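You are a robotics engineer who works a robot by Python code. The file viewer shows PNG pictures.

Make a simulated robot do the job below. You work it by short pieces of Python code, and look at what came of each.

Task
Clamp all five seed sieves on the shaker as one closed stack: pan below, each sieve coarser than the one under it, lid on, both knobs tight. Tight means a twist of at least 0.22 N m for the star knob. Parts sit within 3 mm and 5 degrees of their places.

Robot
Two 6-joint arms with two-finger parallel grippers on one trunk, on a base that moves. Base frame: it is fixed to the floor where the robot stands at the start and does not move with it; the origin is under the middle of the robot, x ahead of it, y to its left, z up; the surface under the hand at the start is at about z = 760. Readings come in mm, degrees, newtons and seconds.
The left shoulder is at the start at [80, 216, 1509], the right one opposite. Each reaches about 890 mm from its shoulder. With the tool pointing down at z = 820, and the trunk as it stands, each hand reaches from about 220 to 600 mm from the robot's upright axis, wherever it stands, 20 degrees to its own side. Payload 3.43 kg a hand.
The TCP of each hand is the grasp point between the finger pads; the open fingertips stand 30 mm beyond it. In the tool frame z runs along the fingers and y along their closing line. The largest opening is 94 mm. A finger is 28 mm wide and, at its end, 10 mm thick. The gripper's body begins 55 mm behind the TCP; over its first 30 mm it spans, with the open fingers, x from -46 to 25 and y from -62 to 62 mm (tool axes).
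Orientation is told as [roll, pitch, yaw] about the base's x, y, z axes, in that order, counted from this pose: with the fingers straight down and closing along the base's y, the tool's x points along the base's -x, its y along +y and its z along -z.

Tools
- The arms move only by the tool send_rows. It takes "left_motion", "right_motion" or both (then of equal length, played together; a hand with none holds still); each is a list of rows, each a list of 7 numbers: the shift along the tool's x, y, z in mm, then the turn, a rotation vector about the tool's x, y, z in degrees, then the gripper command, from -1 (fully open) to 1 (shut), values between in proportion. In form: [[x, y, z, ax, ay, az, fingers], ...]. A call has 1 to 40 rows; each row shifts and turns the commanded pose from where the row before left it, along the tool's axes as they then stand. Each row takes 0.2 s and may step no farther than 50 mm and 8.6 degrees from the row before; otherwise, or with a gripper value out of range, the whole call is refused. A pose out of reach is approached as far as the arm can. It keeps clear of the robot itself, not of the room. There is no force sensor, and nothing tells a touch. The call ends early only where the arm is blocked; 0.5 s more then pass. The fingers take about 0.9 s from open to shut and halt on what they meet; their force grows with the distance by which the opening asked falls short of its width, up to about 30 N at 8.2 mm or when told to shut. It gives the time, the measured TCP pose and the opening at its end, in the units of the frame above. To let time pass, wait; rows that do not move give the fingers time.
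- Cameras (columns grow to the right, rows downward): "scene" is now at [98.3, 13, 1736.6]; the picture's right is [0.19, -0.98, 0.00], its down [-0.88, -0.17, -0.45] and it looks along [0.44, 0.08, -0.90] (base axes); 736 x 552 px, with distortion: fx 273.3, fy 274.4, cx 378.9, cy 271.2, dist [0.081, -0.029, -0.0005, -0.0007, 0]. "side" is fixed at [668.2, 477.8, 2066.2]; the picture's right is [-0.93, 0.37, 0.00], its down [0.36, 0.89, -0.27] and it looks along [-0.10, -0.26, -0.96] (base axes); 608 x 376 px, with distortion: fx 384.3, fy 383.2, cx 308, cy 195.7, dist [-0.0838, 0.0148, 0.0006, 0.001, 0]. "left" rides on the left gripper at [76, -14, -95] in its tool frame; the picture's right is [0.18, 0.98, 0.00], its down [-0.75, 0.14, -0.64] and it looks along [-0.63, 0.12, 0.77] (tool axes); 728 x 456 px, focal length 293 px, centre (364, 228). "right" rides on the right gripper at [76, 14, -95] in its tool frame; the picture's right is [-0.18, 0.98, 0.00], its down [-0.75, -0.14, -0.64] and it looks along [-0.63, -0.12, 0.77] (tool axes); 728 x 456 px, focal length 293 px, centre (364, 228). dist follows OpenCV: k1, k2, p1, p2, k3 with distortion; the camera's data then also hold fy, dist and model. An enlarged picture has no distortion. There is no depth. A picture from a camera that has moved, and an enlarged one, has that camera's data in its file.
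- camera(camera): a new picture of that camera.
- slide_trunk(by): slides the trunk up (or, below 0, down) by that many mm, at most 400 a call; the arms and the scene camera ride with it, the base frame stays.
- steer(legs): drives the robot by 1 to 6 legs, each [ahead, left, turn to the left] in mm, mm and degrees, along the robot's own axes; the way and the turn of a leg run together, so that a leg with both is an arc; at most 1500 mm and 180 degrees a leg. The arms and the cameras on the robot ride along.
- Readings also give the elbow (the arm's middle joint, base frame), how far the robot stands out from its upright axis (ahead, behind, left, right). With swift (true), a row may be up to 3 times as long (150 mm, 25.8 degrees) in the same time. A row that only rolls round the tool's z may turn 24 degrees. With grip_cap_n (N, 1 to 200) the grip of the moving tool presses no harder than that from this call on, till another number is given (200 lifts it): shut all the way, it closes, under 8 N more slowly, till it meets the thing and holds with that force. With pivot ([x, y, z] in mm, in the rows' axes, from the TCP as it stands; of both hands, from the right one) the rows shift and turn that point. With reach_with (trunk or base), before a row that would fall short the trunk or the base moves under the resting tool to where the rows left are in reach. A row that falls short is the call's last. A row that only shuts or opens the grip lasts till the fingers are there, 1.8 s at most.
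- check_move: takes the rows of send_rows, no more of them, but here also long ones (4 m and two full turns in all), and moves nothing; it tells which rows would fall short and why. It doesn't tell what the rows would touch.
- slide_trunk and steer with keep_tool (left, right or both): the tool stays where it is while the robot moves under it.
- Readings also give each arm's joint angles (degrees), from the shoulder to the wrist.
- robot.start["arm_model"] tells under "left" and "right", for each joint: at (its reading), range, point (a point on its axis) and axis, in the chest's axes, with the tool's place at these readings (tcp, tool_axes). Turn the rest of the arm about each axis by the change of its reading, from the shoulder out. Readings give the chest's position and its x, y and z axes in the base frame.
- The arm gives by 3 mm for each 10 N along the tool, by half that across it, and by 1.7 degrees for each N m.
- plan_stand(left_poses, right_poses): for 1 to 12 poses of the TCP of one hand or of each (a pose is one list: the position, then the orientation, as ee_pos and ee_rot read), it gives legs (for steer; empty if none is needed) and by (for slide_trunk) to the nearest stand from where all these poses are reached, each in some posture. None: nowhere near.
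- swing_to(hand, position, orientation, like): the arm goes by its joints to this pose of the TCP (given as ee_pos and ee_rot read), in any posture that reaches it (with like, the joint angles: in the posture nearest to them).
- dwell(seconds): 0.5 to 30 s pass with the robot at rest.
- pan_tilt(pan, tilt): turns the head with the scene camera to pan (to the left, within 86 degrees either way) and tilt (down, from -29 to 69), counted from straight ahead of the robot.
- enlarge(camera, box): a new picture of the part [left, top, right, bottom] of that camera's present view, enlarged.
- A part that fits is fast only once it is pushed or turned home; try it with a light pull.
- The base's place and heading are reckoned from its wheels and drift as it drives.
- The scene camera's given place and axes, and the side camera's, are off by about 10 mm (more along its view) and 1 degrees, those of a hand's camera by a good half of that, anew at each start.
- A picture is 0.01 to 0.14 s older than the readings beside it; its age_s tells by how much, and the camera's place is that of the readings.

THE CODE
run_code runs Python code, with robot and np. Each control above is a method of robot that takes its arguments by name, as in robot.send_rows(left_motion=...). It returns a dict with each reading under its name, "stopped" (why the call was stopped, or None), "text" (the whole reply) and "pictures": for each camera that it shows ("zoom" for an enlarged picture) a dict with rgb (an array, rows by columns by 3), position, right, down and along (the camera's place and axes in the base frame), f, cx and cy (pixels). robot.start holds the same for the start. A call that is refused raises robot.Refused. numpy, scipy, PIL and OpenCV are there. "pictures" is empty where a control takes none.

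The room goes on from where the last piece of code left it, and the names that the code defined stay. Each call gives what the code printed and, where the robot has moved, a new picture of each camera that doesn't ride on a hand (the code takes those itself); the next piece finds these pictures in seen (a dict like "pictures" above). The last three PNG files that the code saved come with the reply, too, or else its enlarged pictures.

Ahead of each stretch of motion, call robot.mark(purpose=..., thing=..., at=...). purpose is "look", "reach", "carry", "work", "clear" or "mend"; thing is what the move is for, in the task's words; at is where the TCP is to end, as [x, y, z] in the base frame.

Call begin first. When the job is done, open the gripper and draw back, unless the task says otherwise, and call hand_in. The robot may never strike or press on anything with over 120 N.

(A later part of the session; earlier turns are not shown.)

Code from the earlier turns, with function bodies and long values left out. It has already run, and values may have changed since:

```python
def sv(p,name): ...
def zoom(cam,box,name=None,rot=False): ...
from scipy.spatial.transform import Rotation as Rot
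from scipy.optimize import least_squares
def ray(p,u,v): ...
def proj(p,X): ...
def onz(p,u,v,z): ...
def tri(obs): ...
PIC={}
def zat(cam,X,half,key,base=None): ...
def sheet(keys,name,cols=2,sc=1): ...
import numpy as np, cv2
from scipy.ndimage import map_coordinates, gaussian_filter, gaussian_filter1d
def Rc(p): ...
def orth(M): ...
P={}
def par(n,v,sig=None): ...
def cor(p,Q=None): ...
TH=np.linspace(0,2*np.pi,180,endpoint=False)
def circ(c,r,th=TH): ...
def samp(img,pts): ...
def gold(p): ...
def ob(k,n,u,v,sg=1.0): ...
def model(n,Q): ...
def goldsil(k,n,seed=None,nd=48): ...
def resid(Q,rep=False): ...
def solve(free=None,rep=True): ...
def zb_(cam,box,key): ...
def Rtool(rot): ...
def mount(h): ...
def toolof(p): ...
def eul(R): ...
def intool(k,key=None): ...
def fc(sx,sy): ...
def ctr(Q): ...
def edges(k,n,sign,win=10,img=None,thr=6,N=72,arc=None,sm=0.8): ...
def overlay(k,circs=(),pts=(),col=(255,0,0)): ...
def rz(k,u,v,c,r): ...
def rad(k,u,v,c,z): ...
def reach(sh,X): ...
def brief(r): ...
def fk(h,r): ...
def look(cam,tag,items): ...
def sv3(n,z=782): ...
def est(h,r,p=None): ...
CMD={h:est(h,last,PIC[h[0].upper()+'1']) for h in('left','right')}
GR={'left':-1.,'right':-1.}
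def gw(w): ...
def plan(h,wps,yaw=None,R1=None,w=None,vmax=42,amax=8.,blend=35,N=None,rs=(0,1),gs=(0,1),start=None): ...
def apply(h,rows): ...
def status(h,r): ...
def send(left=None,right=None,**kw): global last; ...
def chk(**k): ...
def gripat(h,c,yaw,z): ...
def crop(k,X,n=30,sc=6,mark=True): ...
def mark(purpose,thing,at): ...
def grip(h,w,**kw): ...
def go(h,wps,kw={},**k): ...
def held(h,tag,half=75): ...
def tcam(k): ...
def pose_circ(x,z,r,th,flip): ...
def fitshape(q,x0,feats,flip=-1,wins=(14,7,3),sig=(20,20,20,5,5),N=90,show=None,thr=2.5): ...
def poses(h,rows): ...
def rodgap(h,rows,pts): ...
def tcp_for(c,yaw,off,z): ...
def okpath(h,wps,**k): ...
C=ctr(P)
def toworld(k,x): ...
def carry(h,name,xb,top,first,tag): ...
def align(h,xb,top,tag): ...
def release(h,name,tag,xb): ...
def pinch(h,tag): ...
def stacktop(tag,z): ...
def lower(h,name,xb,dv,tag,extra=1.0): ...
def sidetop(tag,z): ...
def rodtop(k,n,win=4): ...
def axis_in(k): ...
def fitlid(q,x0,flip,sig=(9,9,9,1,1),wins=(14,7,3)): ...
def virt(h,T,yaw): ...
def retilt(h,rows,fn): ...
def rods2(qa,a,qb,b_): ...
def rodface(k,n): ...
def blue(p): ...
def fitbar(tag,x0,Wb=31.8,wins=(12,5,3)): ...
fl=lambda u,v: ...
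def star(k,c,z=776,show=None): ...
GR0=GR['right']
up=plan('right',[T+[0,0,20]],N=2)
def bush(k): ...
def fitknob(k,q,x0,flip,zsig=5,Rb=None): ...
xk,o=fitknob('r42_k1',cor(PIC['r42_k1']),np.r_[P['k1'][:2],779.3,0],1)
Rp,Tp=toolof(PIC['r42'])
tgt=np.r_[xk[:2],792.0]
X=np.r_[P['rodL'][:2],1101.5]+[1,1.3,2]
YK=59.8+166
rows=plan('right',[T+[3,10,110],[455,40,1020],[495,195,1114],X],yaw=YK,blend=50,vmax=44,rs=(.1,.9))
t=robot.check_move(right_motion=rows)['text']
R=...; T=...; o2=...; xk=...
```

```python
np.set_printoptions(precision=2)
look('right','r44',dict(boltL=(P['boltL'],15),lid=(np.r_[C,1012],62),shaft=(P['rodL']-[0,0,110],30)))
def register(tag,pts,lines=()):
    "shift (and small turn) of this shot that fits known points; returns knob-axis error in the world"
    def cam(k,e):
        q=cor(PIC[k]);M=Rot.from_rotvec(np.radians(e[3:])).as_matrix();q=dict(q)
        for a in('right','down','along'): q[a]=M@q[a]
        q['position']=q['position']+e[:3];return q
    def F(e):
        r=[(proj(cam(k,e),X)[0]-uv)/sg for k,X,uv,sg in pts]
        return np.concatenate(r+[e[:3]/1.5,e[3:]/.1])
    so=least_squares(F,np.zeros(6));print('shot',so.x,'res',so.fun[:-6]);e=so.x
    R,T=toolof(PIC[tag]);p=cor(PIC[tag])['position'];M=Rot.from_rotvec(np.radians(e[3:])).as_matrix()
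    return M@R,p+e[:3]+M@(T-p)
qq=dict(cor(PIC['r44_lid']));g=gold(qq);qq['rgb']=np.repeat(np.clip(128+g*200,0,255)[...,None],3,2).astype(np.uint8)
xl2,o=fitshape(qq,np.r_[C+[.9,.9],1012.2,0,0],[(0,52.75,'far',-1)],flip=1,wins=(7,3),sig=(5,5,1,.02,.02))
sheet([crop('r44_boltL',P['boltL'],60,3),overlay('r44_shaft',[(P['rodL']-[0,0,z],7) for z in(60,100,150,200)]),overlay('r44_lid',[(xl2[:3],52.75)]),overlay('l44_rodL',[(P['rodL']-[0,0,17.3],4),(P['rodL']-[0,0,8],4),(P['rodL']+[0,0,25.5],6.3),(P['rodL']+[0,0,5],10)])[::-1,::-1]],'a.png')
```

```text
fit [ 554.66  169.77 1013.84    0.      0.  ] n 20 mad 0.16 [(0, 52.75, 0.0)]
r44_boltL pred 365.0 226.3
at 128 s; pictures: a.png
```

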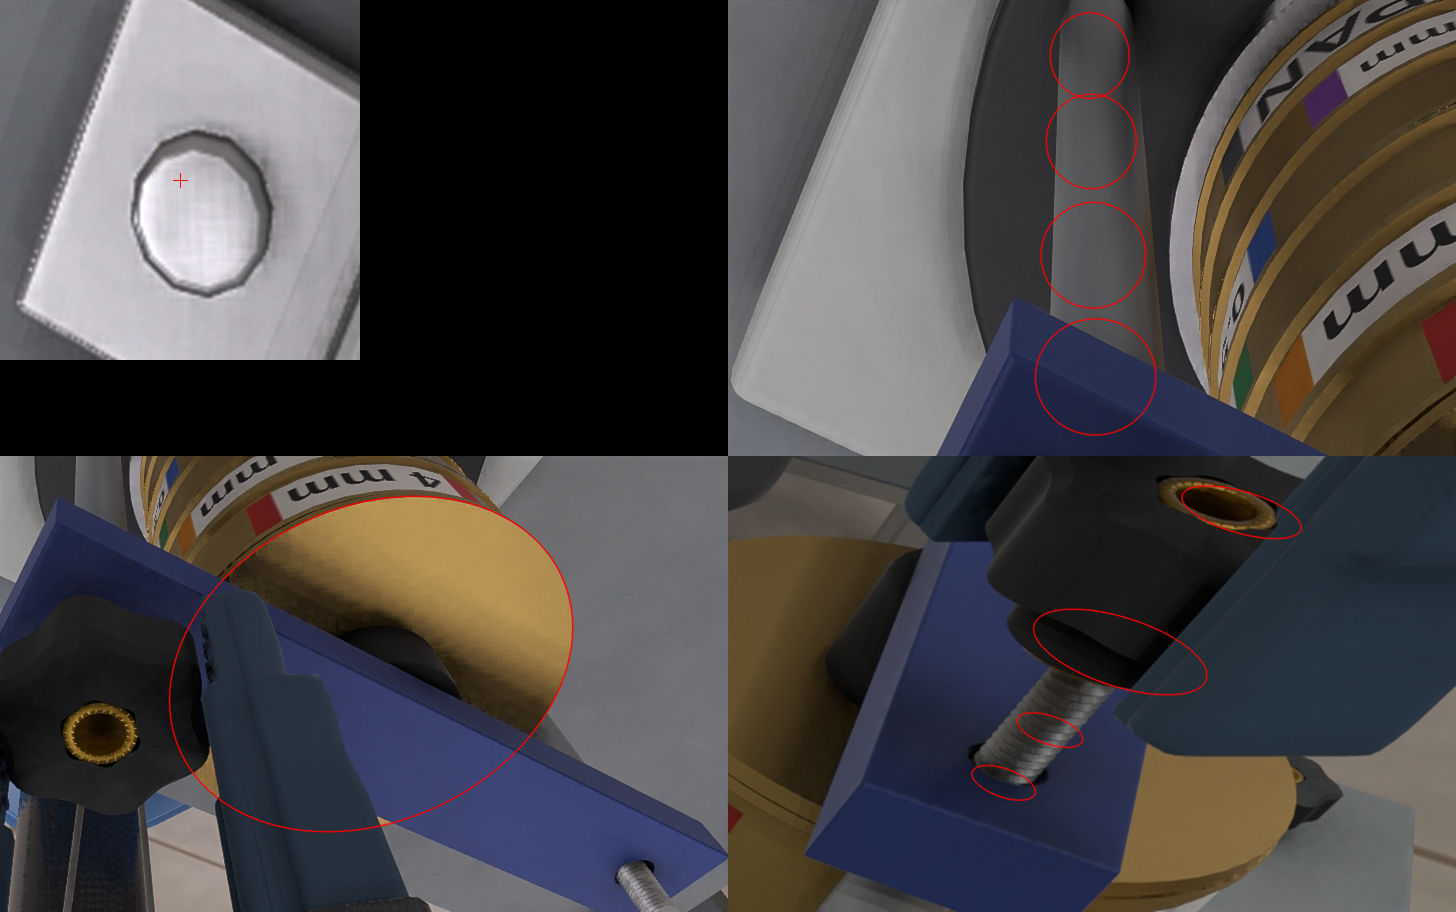

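```python
def az(q,u,v): d=ray(q,u,v);return np.arctan2(d[1],d[0])
ql=cor(PIC['l44_rodL']);qr=cor(PIC['r44_shaft'])
kb=bush('l44_rodL') if False else None
aL=np.mean([az(ql,*fl(283,308)),az(ql,*fl(350,227))]);aK=az(ql,*fl(490,48));dist=np.linalg.norm(P['rodL'][:2]-ql['position'][:2])
print(np.degrees([az(ql,*fl(283,308)),az(ql,*fl(350,227)),aK]))
n1=np.array([-np.sin(aL),np.cos(aL)]);e1=(aL-aK)*dist
K=toworld('r44',xk);v=K[:2]-qr['position'][:2];aK2=np.arctan2(v[1],v[0])
aa=[(az(qr,323,295)+az(qr,430,295))/2,(az(qr,328,150)+az(qr,417,150))/2];print(np.degrees(aa),np.degrees(aK2))
aR=np.mean(aa);n2=np.array([-np.sin(aR),np.cos(aR)]);e2=(aR-aK2)*np.linalg.norm(v)
print(n1,e1,n2,e2,'rod - knob',np.linalg.solve([n1,n2],[e1,e2]))
Rr,Tr=register('r44',[('r44_rodR',P['rodR'],(368,244),2),('r44_boltL',P['boltL'],(371.5,239),2)]+[('r44_lid',np.r_[C+[.5,.5],1011.6],proj(cor(PIC['r44_lid']),xl2[:3])[0],2)])
print('rod - knob by points',P['rodL']-(Tr+Rr@xk[:3]))
```

```text
[-93.34 -93.27 -93.03]
[-143.1  -143.04] -143.91132939149307
[ 1.   -0.06] -1.4974916465886527 [ 0.6 -0.8] 1.1954661800223767 rod - knob [-1.66 -2.74]
shot [ 1.1   1.6  -0.85  0.07 -0.    0.01] res [-0.07 -0.11 -0.39 -0.04  0.49 -0.17]
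rod - knob by points [ -2.57  -2.57 -25.62]
at 128 s; pictures: none, as the robot has not moved
```

```python
T=CMD['right'][1].copy();go('right',[T+[-1.9,-2.4,-3.5]],N=2)
def klook(tag,rod):
    R,T=CMD['right'];look('right',tag,dict(k=(T+R@[0,0,15],28),shaft=(P[rod]-[0,0,110],30)))
    look('left','l'+tag[1:],dict(rod=(P[rod]+[0,0,3],24)))
    print(toolof(PIC[tag])[1],eul(toolof(PIC[tag])[0]))
klook('r45','rodL')
xk,o2=fitknob('r45_k',tcam('r45_k'),xk,-1)
sheet(['r45_shaft',PIC['l45_rod']['rgb'][::-1,::-1]],'a.png')
```

```text
right cmd [ 543.75  250.36 1100.  ] [   0.     0.  -134.2] | read [544.7, 249.8, 1097.6] [0.0, -0.1, -134.5] fk [ 542.95  249.27 1097.55] w 38.8 j [-49.9, 50.2, 0.0, 46.5, -0.1, -96.8, -165.6]
t 128.3 stopped None trunk [-840.0, 0.0] [115.0, -89.5, 1505.8]
[ 546.06  250.46 1096.67] [   0.09   -0.07 -134.56]
knob [ 0.09 -0.21 13.58 -0.01] bush r 6.213 star r 19.80 amp 1.32
at 128 s; pictures: scene, side, a.png
```

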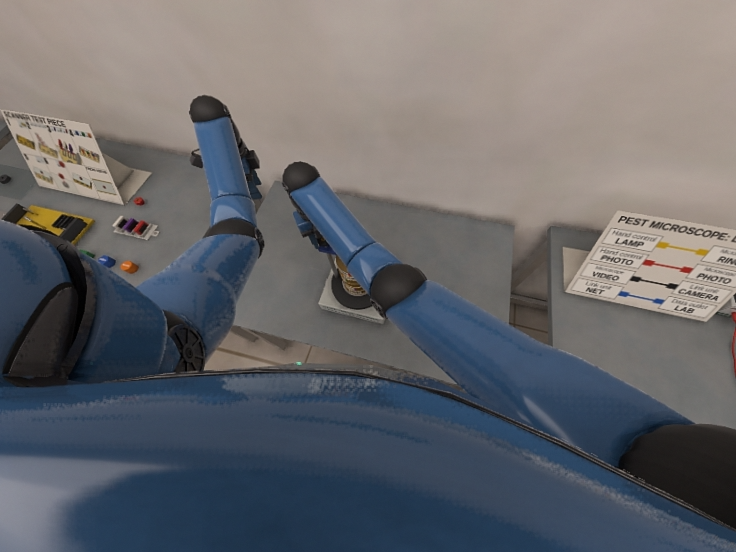

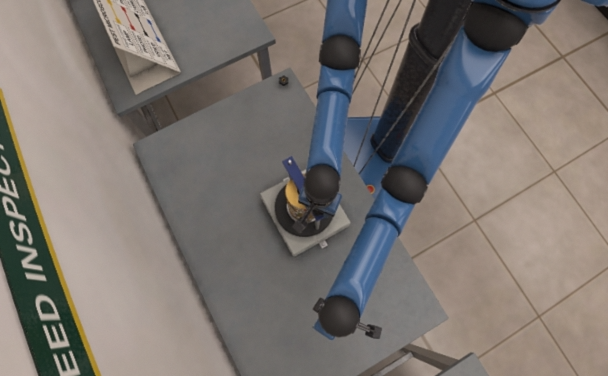

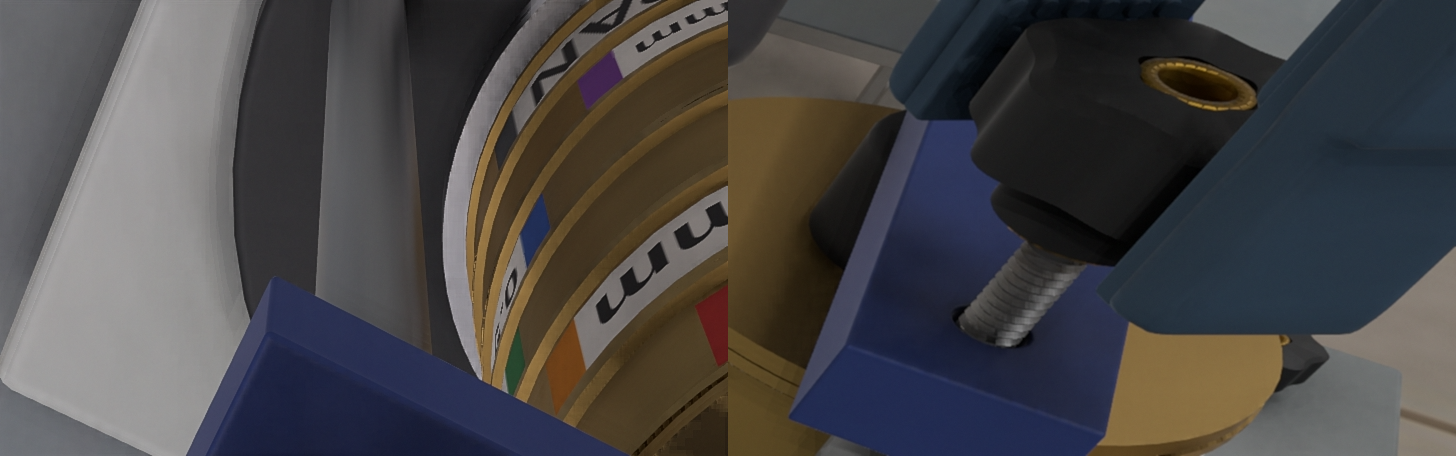

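```python
def bushL(k):
    p=PIC[k];im=p['rgb'].astype(float);m=((im[...,0]-im[...,2]>28)&(im[...,0]>im[...,1]*1.15)).astype(np.uint8)
    m=cv2.morphologyEx(m,cv2.MORPH_CLOSE,np.ones((3,3)));cs,_=cv2.findContours(m,cv2.RETR_EXTERNAL,cv2.CHAIN_APPROX_NONE)
    es=[cv2.fitEllipse(cv2.convexHull(c)) for c in cs if len(c)>60 and len(cv2.convexHull(c))>6]
    return [e for e in es if 60<max(e[1])<150]
def height(q,u,v,c):
    d=ray(q,u,v);t=((c[:2]-q['position'][:2])@d[:2])/(d[:2]@d[:2]);X=q['position']+t*d;n=np.array([-d[1],d[0]])/np.linalg.norm(d[:2])
    return X[2],(X[:2]-c[:2])@n
ql=cor(PIC['l45_rod']);print(bushL('l45_rod'))
print('bush',height(ql,*fl(470,84),P['rodL']),'rod foot',height(ql,*fl(266,327),P['rodL']),'rod mid',height(ql,*fl(318,266),P['rodL']))
qr=cor(PIC['r45_shaft']);K=toworld('r45',xk);v=K[:2]-qr['position'][:2];aK2=np.arctan2(v[1],v[0])
aa=[(az(qr,316,280)+az(qr,426,280))/2,(az(qr,323,150)+az(qr,417,150))/2];print((np.array(aa)-aK2)*np.linalg.norm(v))
```

```text
[((256.3103332519531, 369.802001953125), (43.589725494384766, 118.8585433959961), 105.35509490966797)]
bush (np.float64(1084.276910265452), np.float64(1.5282273485048803)) rod foot (np.float64(1046.4093138082321), np.float64(0.8775074510253958)) rod mid (np.float64(1056.8346477870994), np.float64(0.9829677293923273))
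[-0.73 -0.66]
at 128 s; pictures: none, as the robot has not moved
```

```python
def kh(tag,rod='rodL'):
    k='l'+tag[1:]+'_rod';q=cor(PIC[k]);es=bushL(k)
    e=min(es,key=lambda e:abs(height(q,*e[0],P[rod])[1])) if es else None
    if e: print('bush z %.2f lateral %.2f'%height(q,*e[0],P[rod]),np.round(e[1],1))
kh('r45')
T=CMD['right'][1].copy();mark('carry','star knob',T+[-.5,.4,-7]);go('right',[T+[-.5,.4,-1],T+[-.5,.4,-4.5]],N=4,blend=.5)
klook('r46','rodL');kh('r46')
xk,o2=fitknob('r46_k',tcam('r46_k'),xk,-1)
sheet([o2,PIC['l46_rod']['rgb'][::-1,::-1]],'a.png')
```

```text
bush z 1084.17 lateral 1.38 [ 43.6 118.9]
right cmd [ 543.25  250.76 1095.5 ] [   0.     0.  -134.2] | read [543.6, 250.1, 1092.4] [0.1, 0.0, -134.6] fk [ 541.65  250.82 1091.45] w 38.8 j [-50.1, 49.8, 0.0, 46.4, -0.2, -96.2, -165.4]
t 129.9 stopped None trunk [-840.0, 0.0] [116.1, -87.8, 1505.0]
[ 543.27  251.07 1090.9 ] [   0.12   -0.02 -134.65]
bush z 1078.81 lateral -0.51 [ 44.4 118.5]
knob [ 0.1  -0.2  13.58  0.86] bush r 6.228 star r 19.70 amp 1.29
at 130 s; pictures: scene, side, a.png
```

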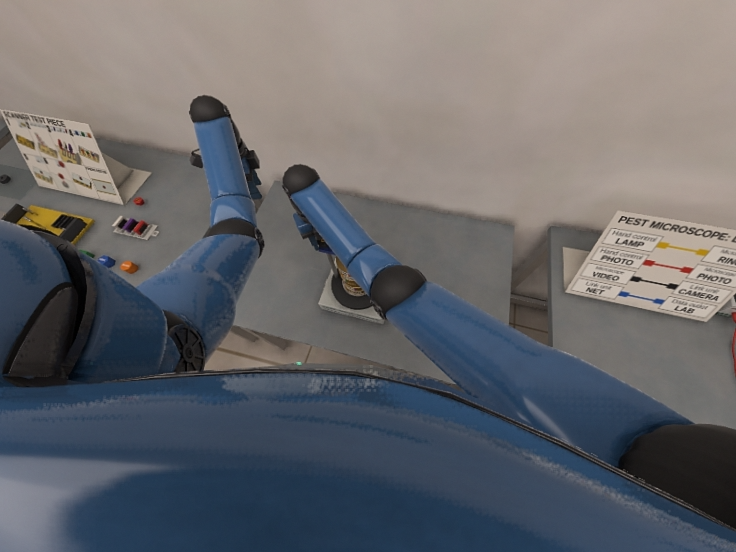

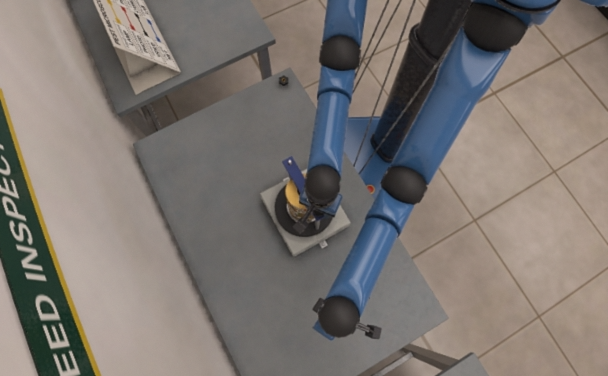

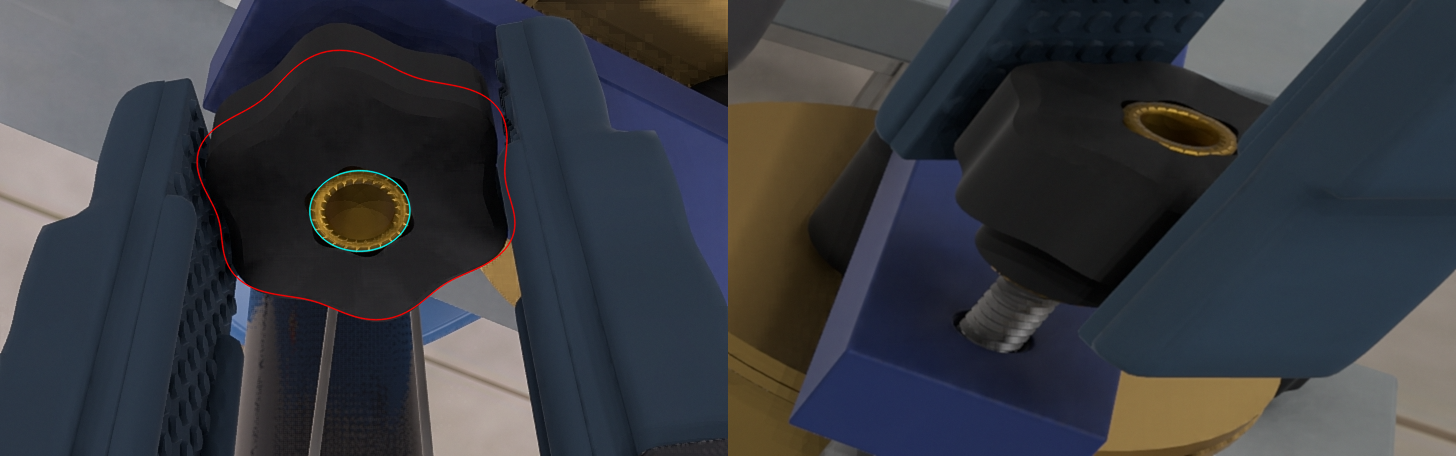

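```python
REF={}
def setref(rod,k,box):
    "reference patch (bar corner) and its sight line"
    x0,y0,x1,y1=box;REF[rod]=(PIC[k]['rgb'][y0:y1,x0:x1].copy(),k,(x0,y0))
def kh(tag,rod='rodL'):
    k='l'+tag[1:]+'_rod';tm,k0,(x0,y0)=REF[rod]
    m=cv2.matchTemplate(PIC[k]['rgb'],tm,cv2.TM_CCOEFF_NORMED);_,sc,_,(u,v)=cv2.minMaxLoc(m)
    def sub(a,b_,c): return .5*(a-c)/(a-2*b_+c)
    du,dv_=u+sub(*m[v,u-1:u+2])-x0,v+sub(*m[v-1:v+2,u])-y0
    q=cor(PIC[k0]);es=bushL(k)
    if not es: print('no bush');return
    e=min(es,key=lambda e:abs(height(q,e[0][0]-du,e[0][1]-dv_,P[rod])[1]));z,l=height(q,e[0][0]-du,e[0][1]-dv_,P[rod])
    print('match %.2f; knob gap over bar %.2f lateral %.2f'%(sc,z-FOOT[rod][0]-20.5,l-FOOT[rod][1]),np.round(e[1],1));return z
FOOT={'rodL':(1046.4,0.9)}
setref('rodL','l45_rod',(520,10,670,130))
kh('r45');kh('r46')
T=CMD['right'][1].copy();go('right',[T+[0,0,-5]],N=4)
klook('r47','rodL');kh('r47')
xk,o2=fitknob('r47_k',tcam('r47_k'),xk,-1)
sheet([o2,PIC['l47_rod']['rgb'][::-1,::-1]],'a.png')
```

```text
match 1.00; knob gap over bar 17.27 lateral 0.48 [ 43.6 118.9]
match 0.99; knob gap over bar 12.28 lateral -0.85 [ 44.4 118.5]
right cmd [ 543.25  250.76 1090.5 ] [   0.     0.  -134.2] | read [544.4, 249.7, 1087.7] [0.1, 0.0, -134.6] fk [ 541.87  251.22 1087.71] w 38.8 j [-50.1, 49.9, 0.0, 45.5, -0.2, -95.3, -165.4]
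t 131.0 stopped None trunk [-840.0, 0.0] [116.0, -88.0, 1505.1]
[ 545.08  250.39 1088.16] [   0.13    0.08 -134.56]
match 0.98; knob gap over bar 7.76 lateral -0.61 [ 43.4 114.3]
knob [ 0.04 -0.21 13.58  0.12] bush r 6.125 star r 19.61 amp 1.30
at 131 s; pictures: scene, side, a.png
```

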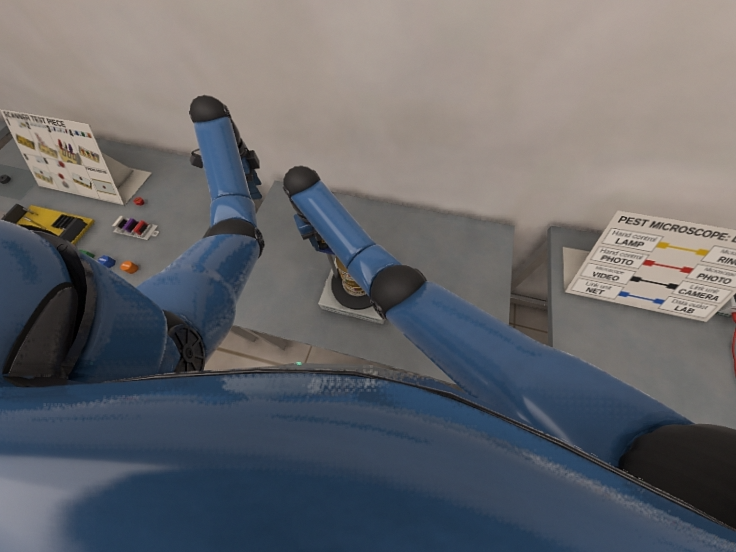

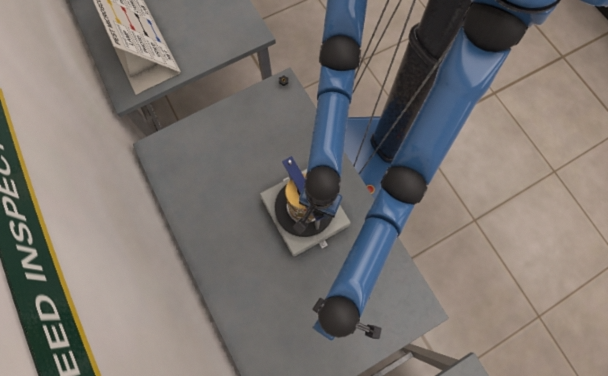

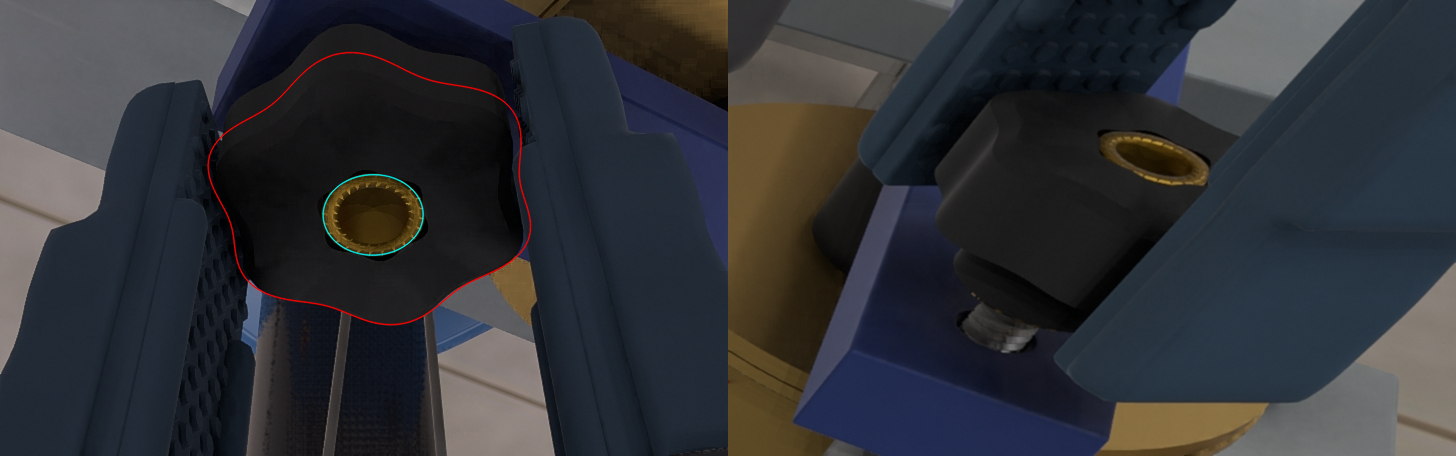

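```python
T=CMD['right'][1].copy();go('right',[T+[0.3,0,-5.5]],N=4)
klook('r48','rodL');kh('r48')
xk,o2=fitknob('r48_k',tcam('r48_k'),xk,-1)
sheet([o2,PIC['l48_rod']['rgb'][::-1,::-1]],'a.png')
```

```text
right cmd [ 543.55  250.76 1085.  ] [   0.     0.  -134.2] | read [543.8, 248.7, 1085.9] [0.1, 0.2, -134.1] fk [ 542.92  249.11 1087.08] w 38.8 j [-50.0, 50.1, 0.0, 44.7, -0.2, -94.7, -165.9]
t 131.9 stopped None trunk [-840.0, 0.0] [115.5, -90.4, 1506.3]
[ 545.32  250.72 1086.31] [   0.09    0.2  -134.24]
Traceback (most recent call last):
  File "code75", line 3, in <module>
    klook('r48','rodL');kh('r48')
                        ~~^^^^^^^
  File "code74", line 10, in kh
    du,dv_=u+sub(*m[v,u-1:u+2])-x0,v+sub(*m[v-1:v+2,u])-y0
                                     ~~~^^^^^^^^^^^^^^^
TypeError: kh.<locals>.sub() missing 3 required positional arguments: 'a', 'b_', and 'c'
at 132 s; pictures: scene, side, 518_zoom.png, 519_zoom.png, 521_zoom.png
```

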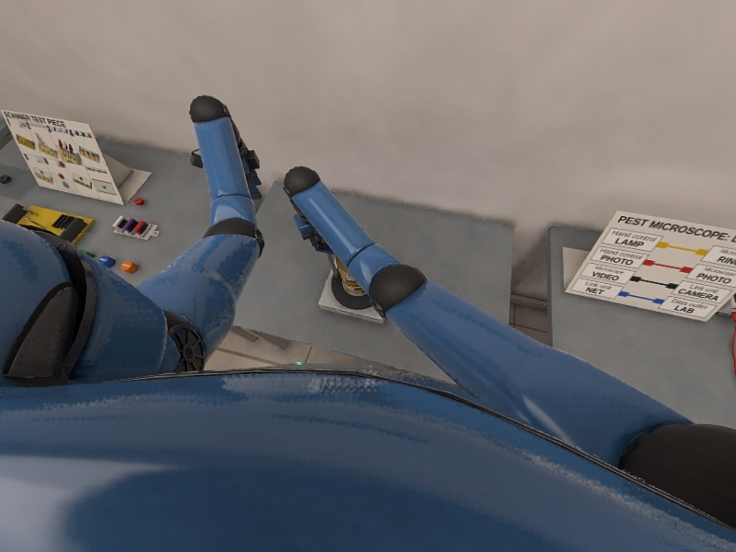

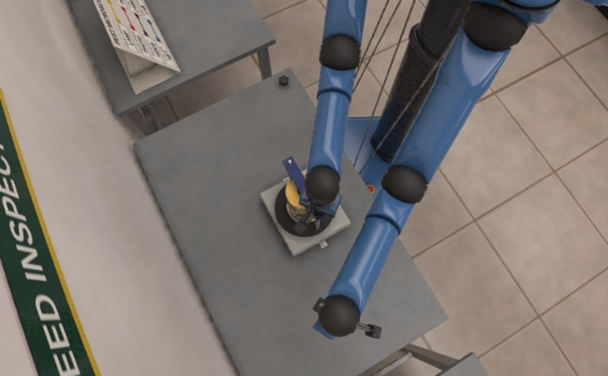

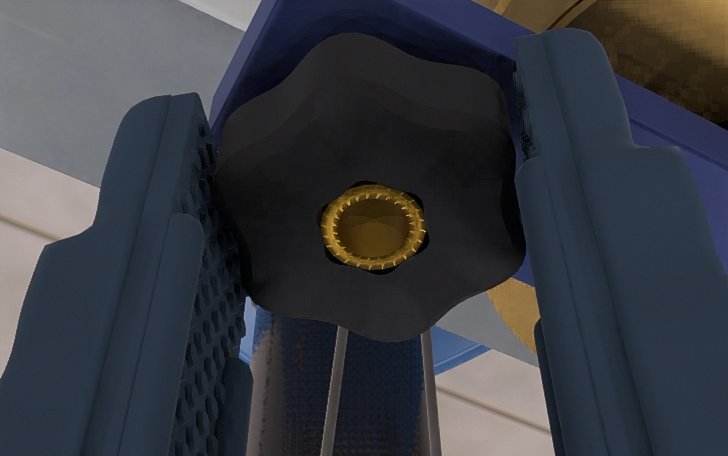

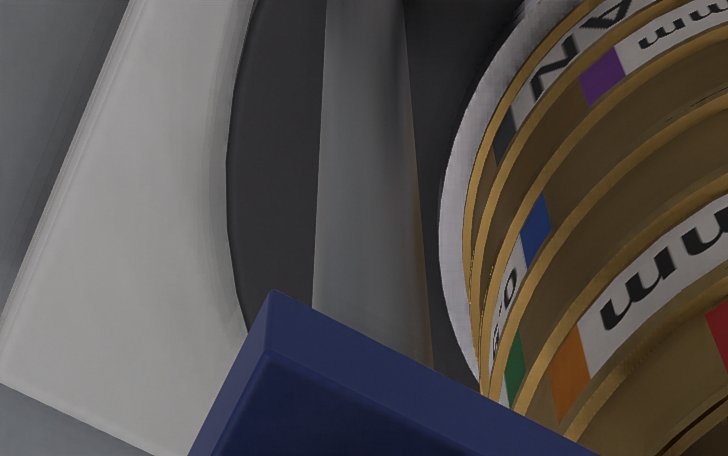

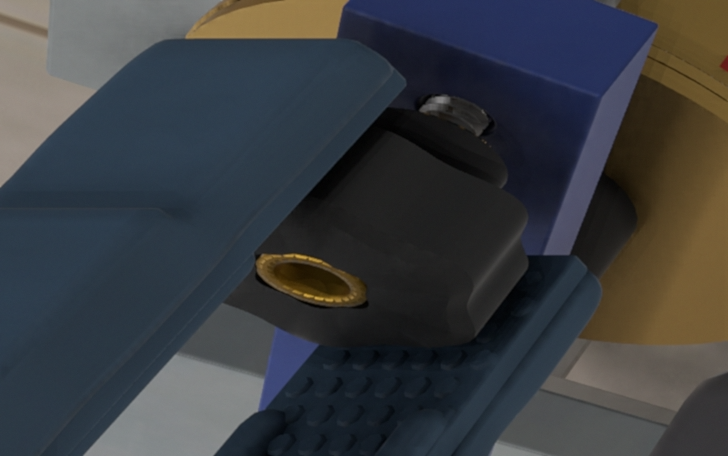

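```python
setref('rodL','l45_rod',(560,40,660,130))
kh('r47');kh('r48')
xk2,o2=fitknob('r48_k',tcam('r48_k'),xk,-1)
r=robot.check_move(right_motion=[[0,0,0,0,0,20,1]]*16+[[0,0,0,0,0,12,1]]);print(r['text'])
```

```text
match 0.99; knob gap over bar 7.77 lateral -0.61 [ 43.4 114.3]
match 0.99; knob gap over bar 6.24 lateral 0.15 [ 44.3 115.5]
knob [ 0.46 -0.15 13.58  0.99] bush r 6.215 star r 19.72 amp 1.44
every row is in reach
at 132 s; pictures: scene, side
```

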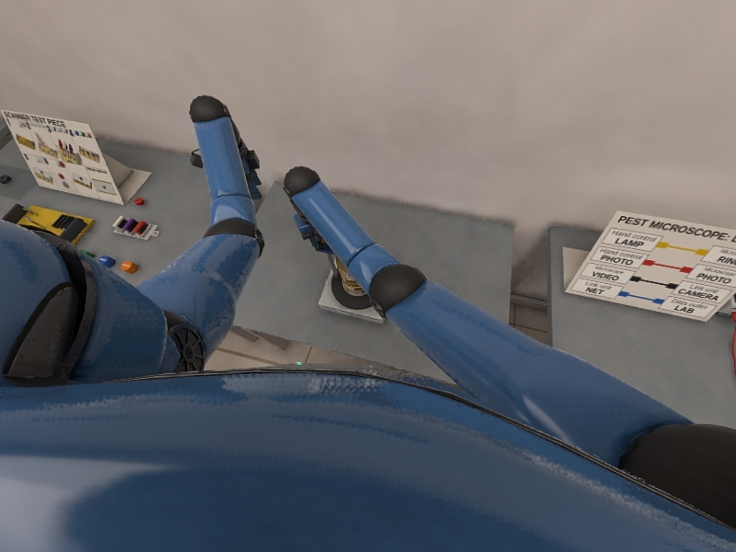

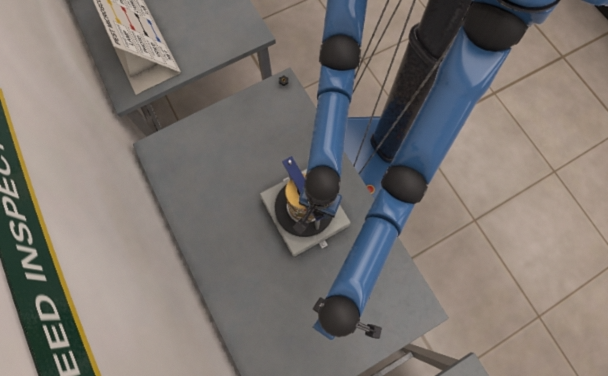

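```python
def roll(deg,g,step=23):
    n=int(np.ceil(abs(deg)/step))+1;w=np.ones(n);w[0]=w[-1]=.5;w*=deg/w.sum()
    return [[0.,0.,0.,0.,0.,float(a),float(g)] for a in w]
mark('work','star knob',CMD['right'][1])
send(right=roll(330,1))
klook('r49','rodL');kh('r49')
xk2,o2=fitknob('r49_k',tcam('r49_k'),xk,-1)
sheet([o2,PIC['l49_rod']['rgb'][::-1,::-1]],'a.png')
```

```text
right cmd [ 543.55  250.76 1085.  ] [   0.     0.  -104.2] | read [543.7, 248.8, 1085.3] [0.0, -0.1, -103.9] fk [ 543.57  249.54 1085.39] w 38.8 j [-50.0, 50.1, 0.0, 44.7, -0.2, -94.7, 163.8]
t 135.5 stopped None trunk [-840.0, 0.0] [116.5, -89.8, 1505.0]
[ 544.94  250.87 1085.19] [   0.16    0.13 -103.92]
match 0.99; knob gap over bar 5.24 lateral 0.05 [ 43.1 114.7]
knob [ 0.28 -0.15 13.58 -0.31] bush r 6.249 star r 19.91 amp 1.39
at 135 s; pictures: scene, side, a.png
```

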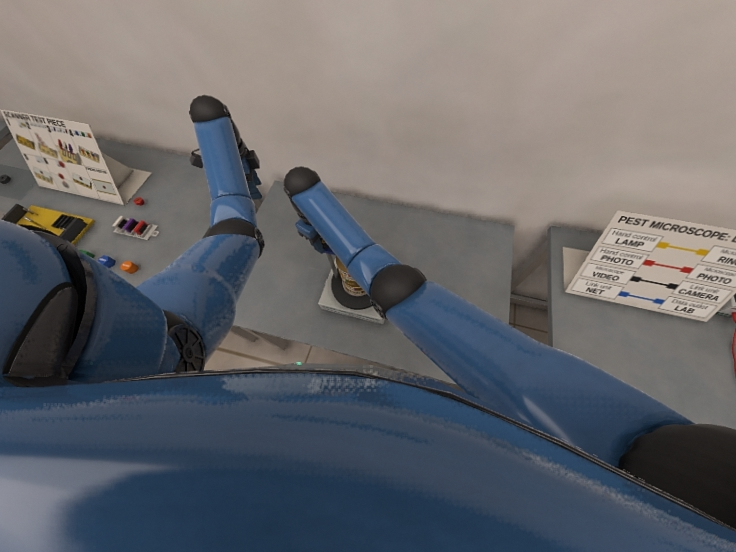

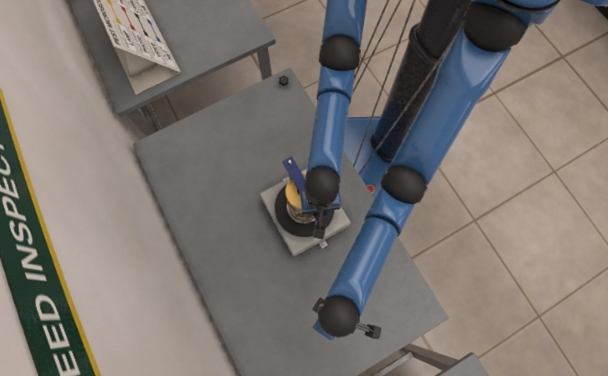

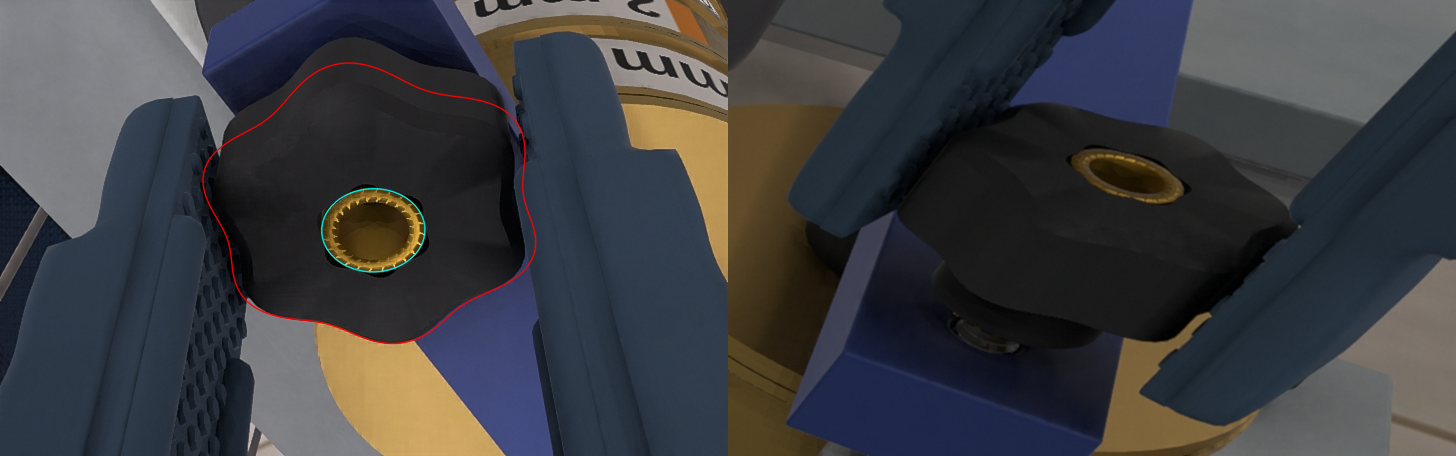

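```python
def rewind(deg=300):
    send(right=[[0.]*6+[gw(50)]]+roll(-deg,gw(50)))
def stroke(deg=300,step=23):
    send(right=[[0.]*6+[1.]]+roll(deg,1,step))
rewind()
klook('r50','rodL');kh('r50');xk2,o1=fitknob('r50_k',tcam('r50_k'),[0,0,11,0],-1,Rb=6.22)
xk2,o1=fitknob('r50_k',tcam('r50_k'),[0,0,10.8,0],-1)
sheet([o1,PIC['l50_rod']['rgb'][::-1,::-1]],'a.png')
```

```text
right cmd [ 543.55  250.76 1085.  ] [   0.     0.  -164.2] | read [541.9, 248.9, 1082.4] [0.1, 0.0, -164.2] fk [ 541.49  248.93 1082.81] w 50.0 j [-50.0, 49.5, 0.0, 45.1, 0.0, -94.6, -135.8]
t 139.7 stopped None trunk [-840.0, 0.0] [116.0, -88.6, 1506.4]
[ 543.27  248.3  1081.1 ] [  -0.05    0.16 -164.18]
match 0.97; knob gap over bar -17.26 lateral -29.40 [10.9 93.4]
knob [ 2.29 -1.05 11.02  0.56] bush r 6.220 star r 19.87 amp 1.41
knob [ 2.45 -1.02 10.8   0.52] bush r 6.207 star r 19.83 amp 1.40
at 140 s; pictures: scene, side, a.png
```

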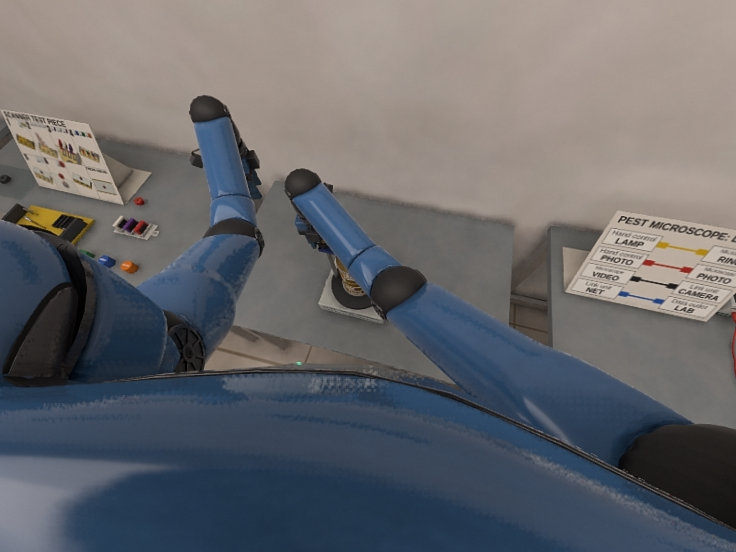

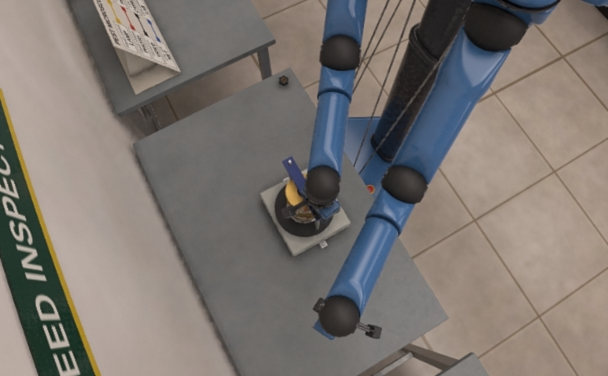

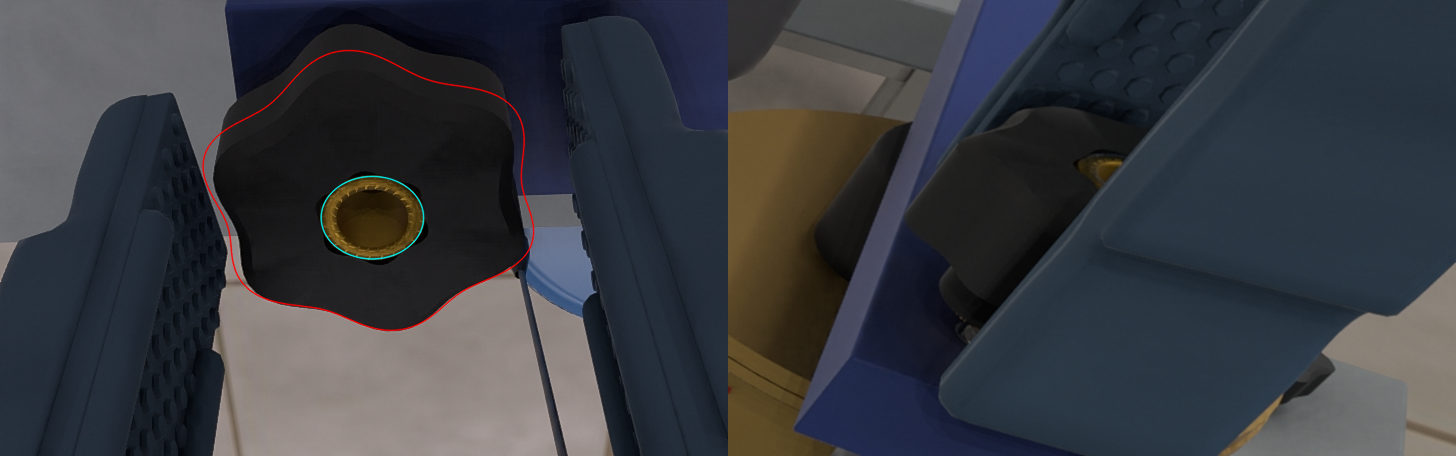

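```python
send(right=[[2.1,-1.0,0,0,0,0,gw(50)],[0.]*6+[1.]]+roll(300,1))
klook('r51','rodL');kh('r51');xk2,o1=fitknob('r51_k',tcam('r51_k'),[0,0,11,0],-1)
sheet([o1,PIC['l51_rod']['rgb'][::-1,::-1]],'a.png')
```

```text
right cmd [ 545.3   252.29 1085.  ] [   0.     0.  -104.2] | read [543.3, 250.2, 1081.7] [0.2, -0.1, -104.5] fk [ 544.12  251.1  1082.99] w 39.2 j [-50.0, 50.5, 0.0, 43.2, -0.2, -93.7, 164.4]
t 143.9 stopped None trunk [-840.0, 0.0] [116.4, -89.0, 1506.4]
[ 545.82  250.66 1081.63] [   0.12   -0.05 -104.56]
match 0.99; knob gap over bar 4.10 lateral 0.16 [ 43.8 114.9]
knob [-0.37 -0.21 11.   -0.46] bush r 6.254 star r 20.03 amp 1.33
at 144 s; pictures: scene, side, a.png
```

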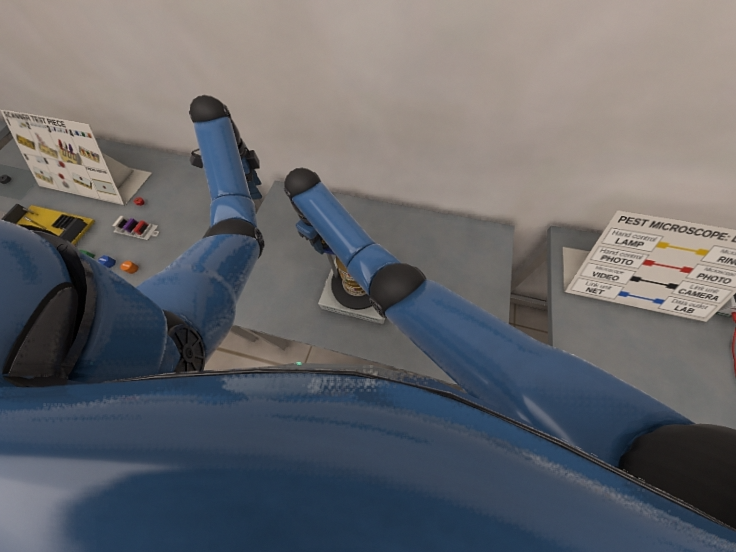

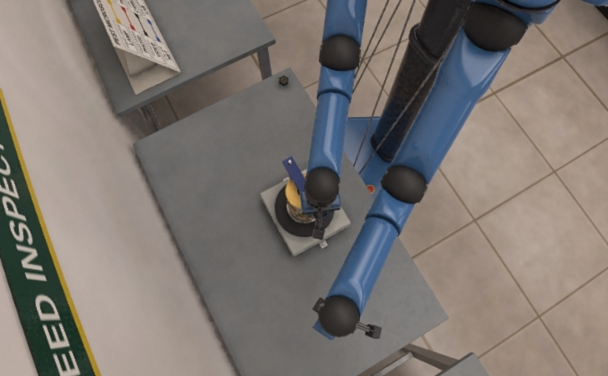

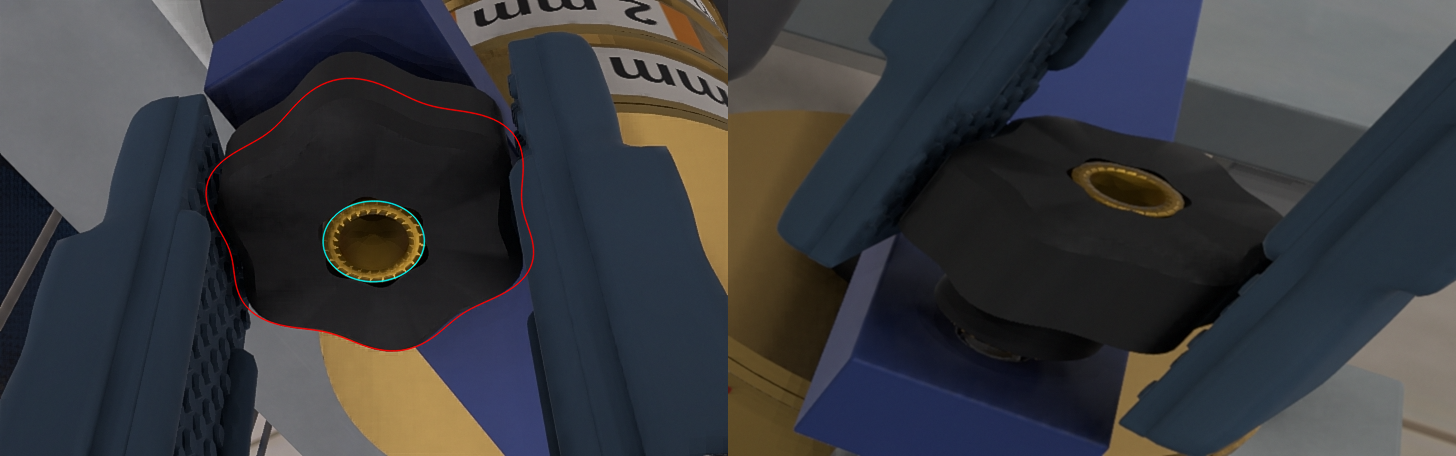

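```python
n=52
def cycle(rod='rodL',deg=300):
    global n
    send(right=[[0.]*6+[gw(50)]]+roll(-deg,gw(50))+[[0.]*6+[1.]]+roll(deg,1))
    tag='r%d'%n;n+=1;klook(tag,rod);kh(tag,rod);x,o=fitknob(tag+'_k',tcam(tag+'_k'),[0,0,ZK,0],-1)
    return x,[o,PIC['l'+tag[1:]+'_rod']['rgb'][::-1,::-1]]
ims=[]
for ZK in(12,13):
    x,o=cycle();ims+=o
    if abs(x[3])>3: break
sheet(ims,'a.png')
```

```text
right cmd [ 545.3   252.29 1085.  ] [   0.     0.  -104.2] | read [545.2, 248.7, 1081.8] [0.0, 0.1, -104.8] fk [ 542.93  249.13 1082.68] w 39.2 j [-50.0, 50.2, 0.0, 43.8, -0.1, -94.0, 164.7]
t 152.1 stopped None trunk [-840.0, 0.0] [116.1, -90.3, 1506.1]
[ 544.46  250.   1082.69] [   0.15   -0.1  -104.8 ]
match 0.99; knob gap over bar 3.32 lateral 0.05 [ 44.  115.6]
knob [ 0.53 -0.12 12.    0.32] bush r 6.206 star r 19.86 amp 1.34
right cmd [ 545.3   252.29 1085.  ] [   0.     0.  -104.2] | read [544.9, 250.9, 1081.6] [0.1, 0.0, -104.4] fk [ 544.12  250.31 1083.02] w 39.2 j [-50.0, 50.3, 0.0, 43.6, -0.1, -93.8, 164.4]
t 160.0 stopped None trunk [-840.0, 0.0] [116.9, -89.5, 1506.6]
[ 545.42  250.5  1081.08] [   0.04    0.16 -104.53]
match 0.99; knob gap over bar 2.35 lateral 0.09 [ 43.7 114.7]
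knob [-0.7  -0.19 13.    0.83] bush r 6.258 star r 19.97 amp 1.37
at 160 s; pictures: scene, side, a.png
```

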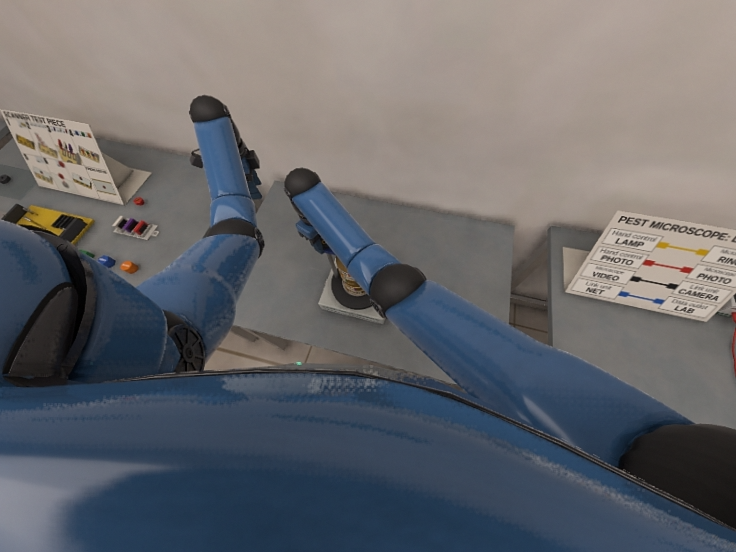

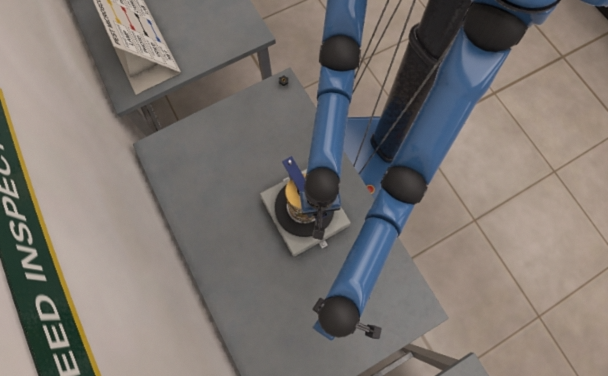

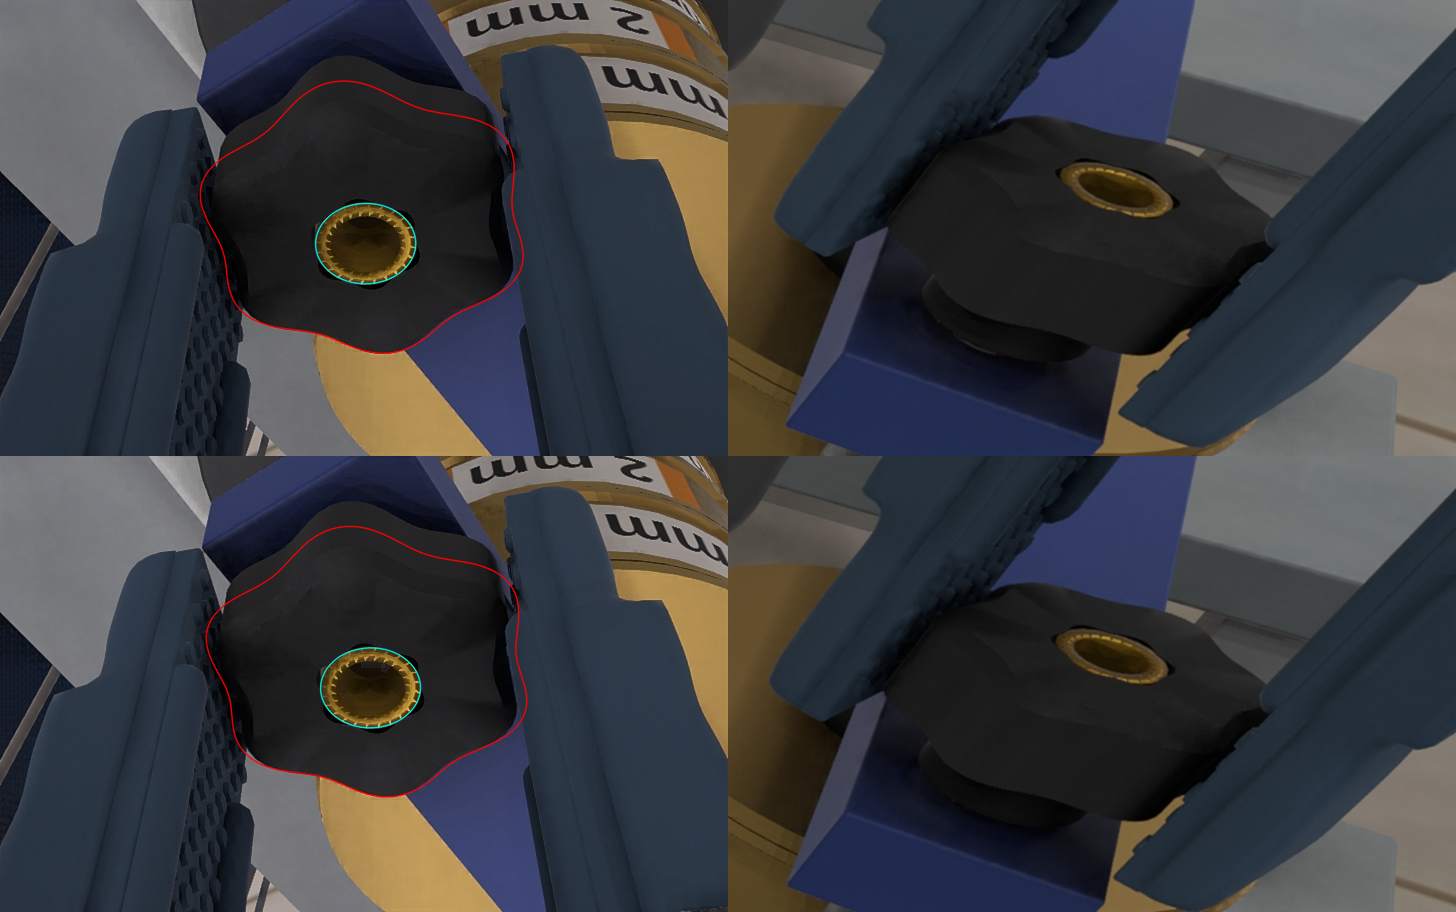

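```python
ZK=14;x,o=cycle();sheet(o,'a.png')
```

```text
right cmd [ 545.3   252.29 1085.  ] [   0.     0.  -104.2] | read [544.0, 250.8, 1082.7] [-0.1, 0.0, -102.8] fk [ 545.04  250.97 1084.04] w 36.8 j [-49.9, 50.6, 0.0, 43.2, 0.0, -93.7, 162.8]
t 167.8 stopped None trunk [-840.0, 0.0] [116.7, -89.3, 1506.6]
[ 544.53  252.2  1082.01] [  -0.06    0.07 -102.89]
match 0.98; knob gap over bar 1.44 lateral 0.16 [ 43.  113.3]
knob [-1.32 -0.19 14.   17.88] bush r 6.236 star r 19.75 amp 1.52
at 168 s; pictures: scene, side, a.png
```

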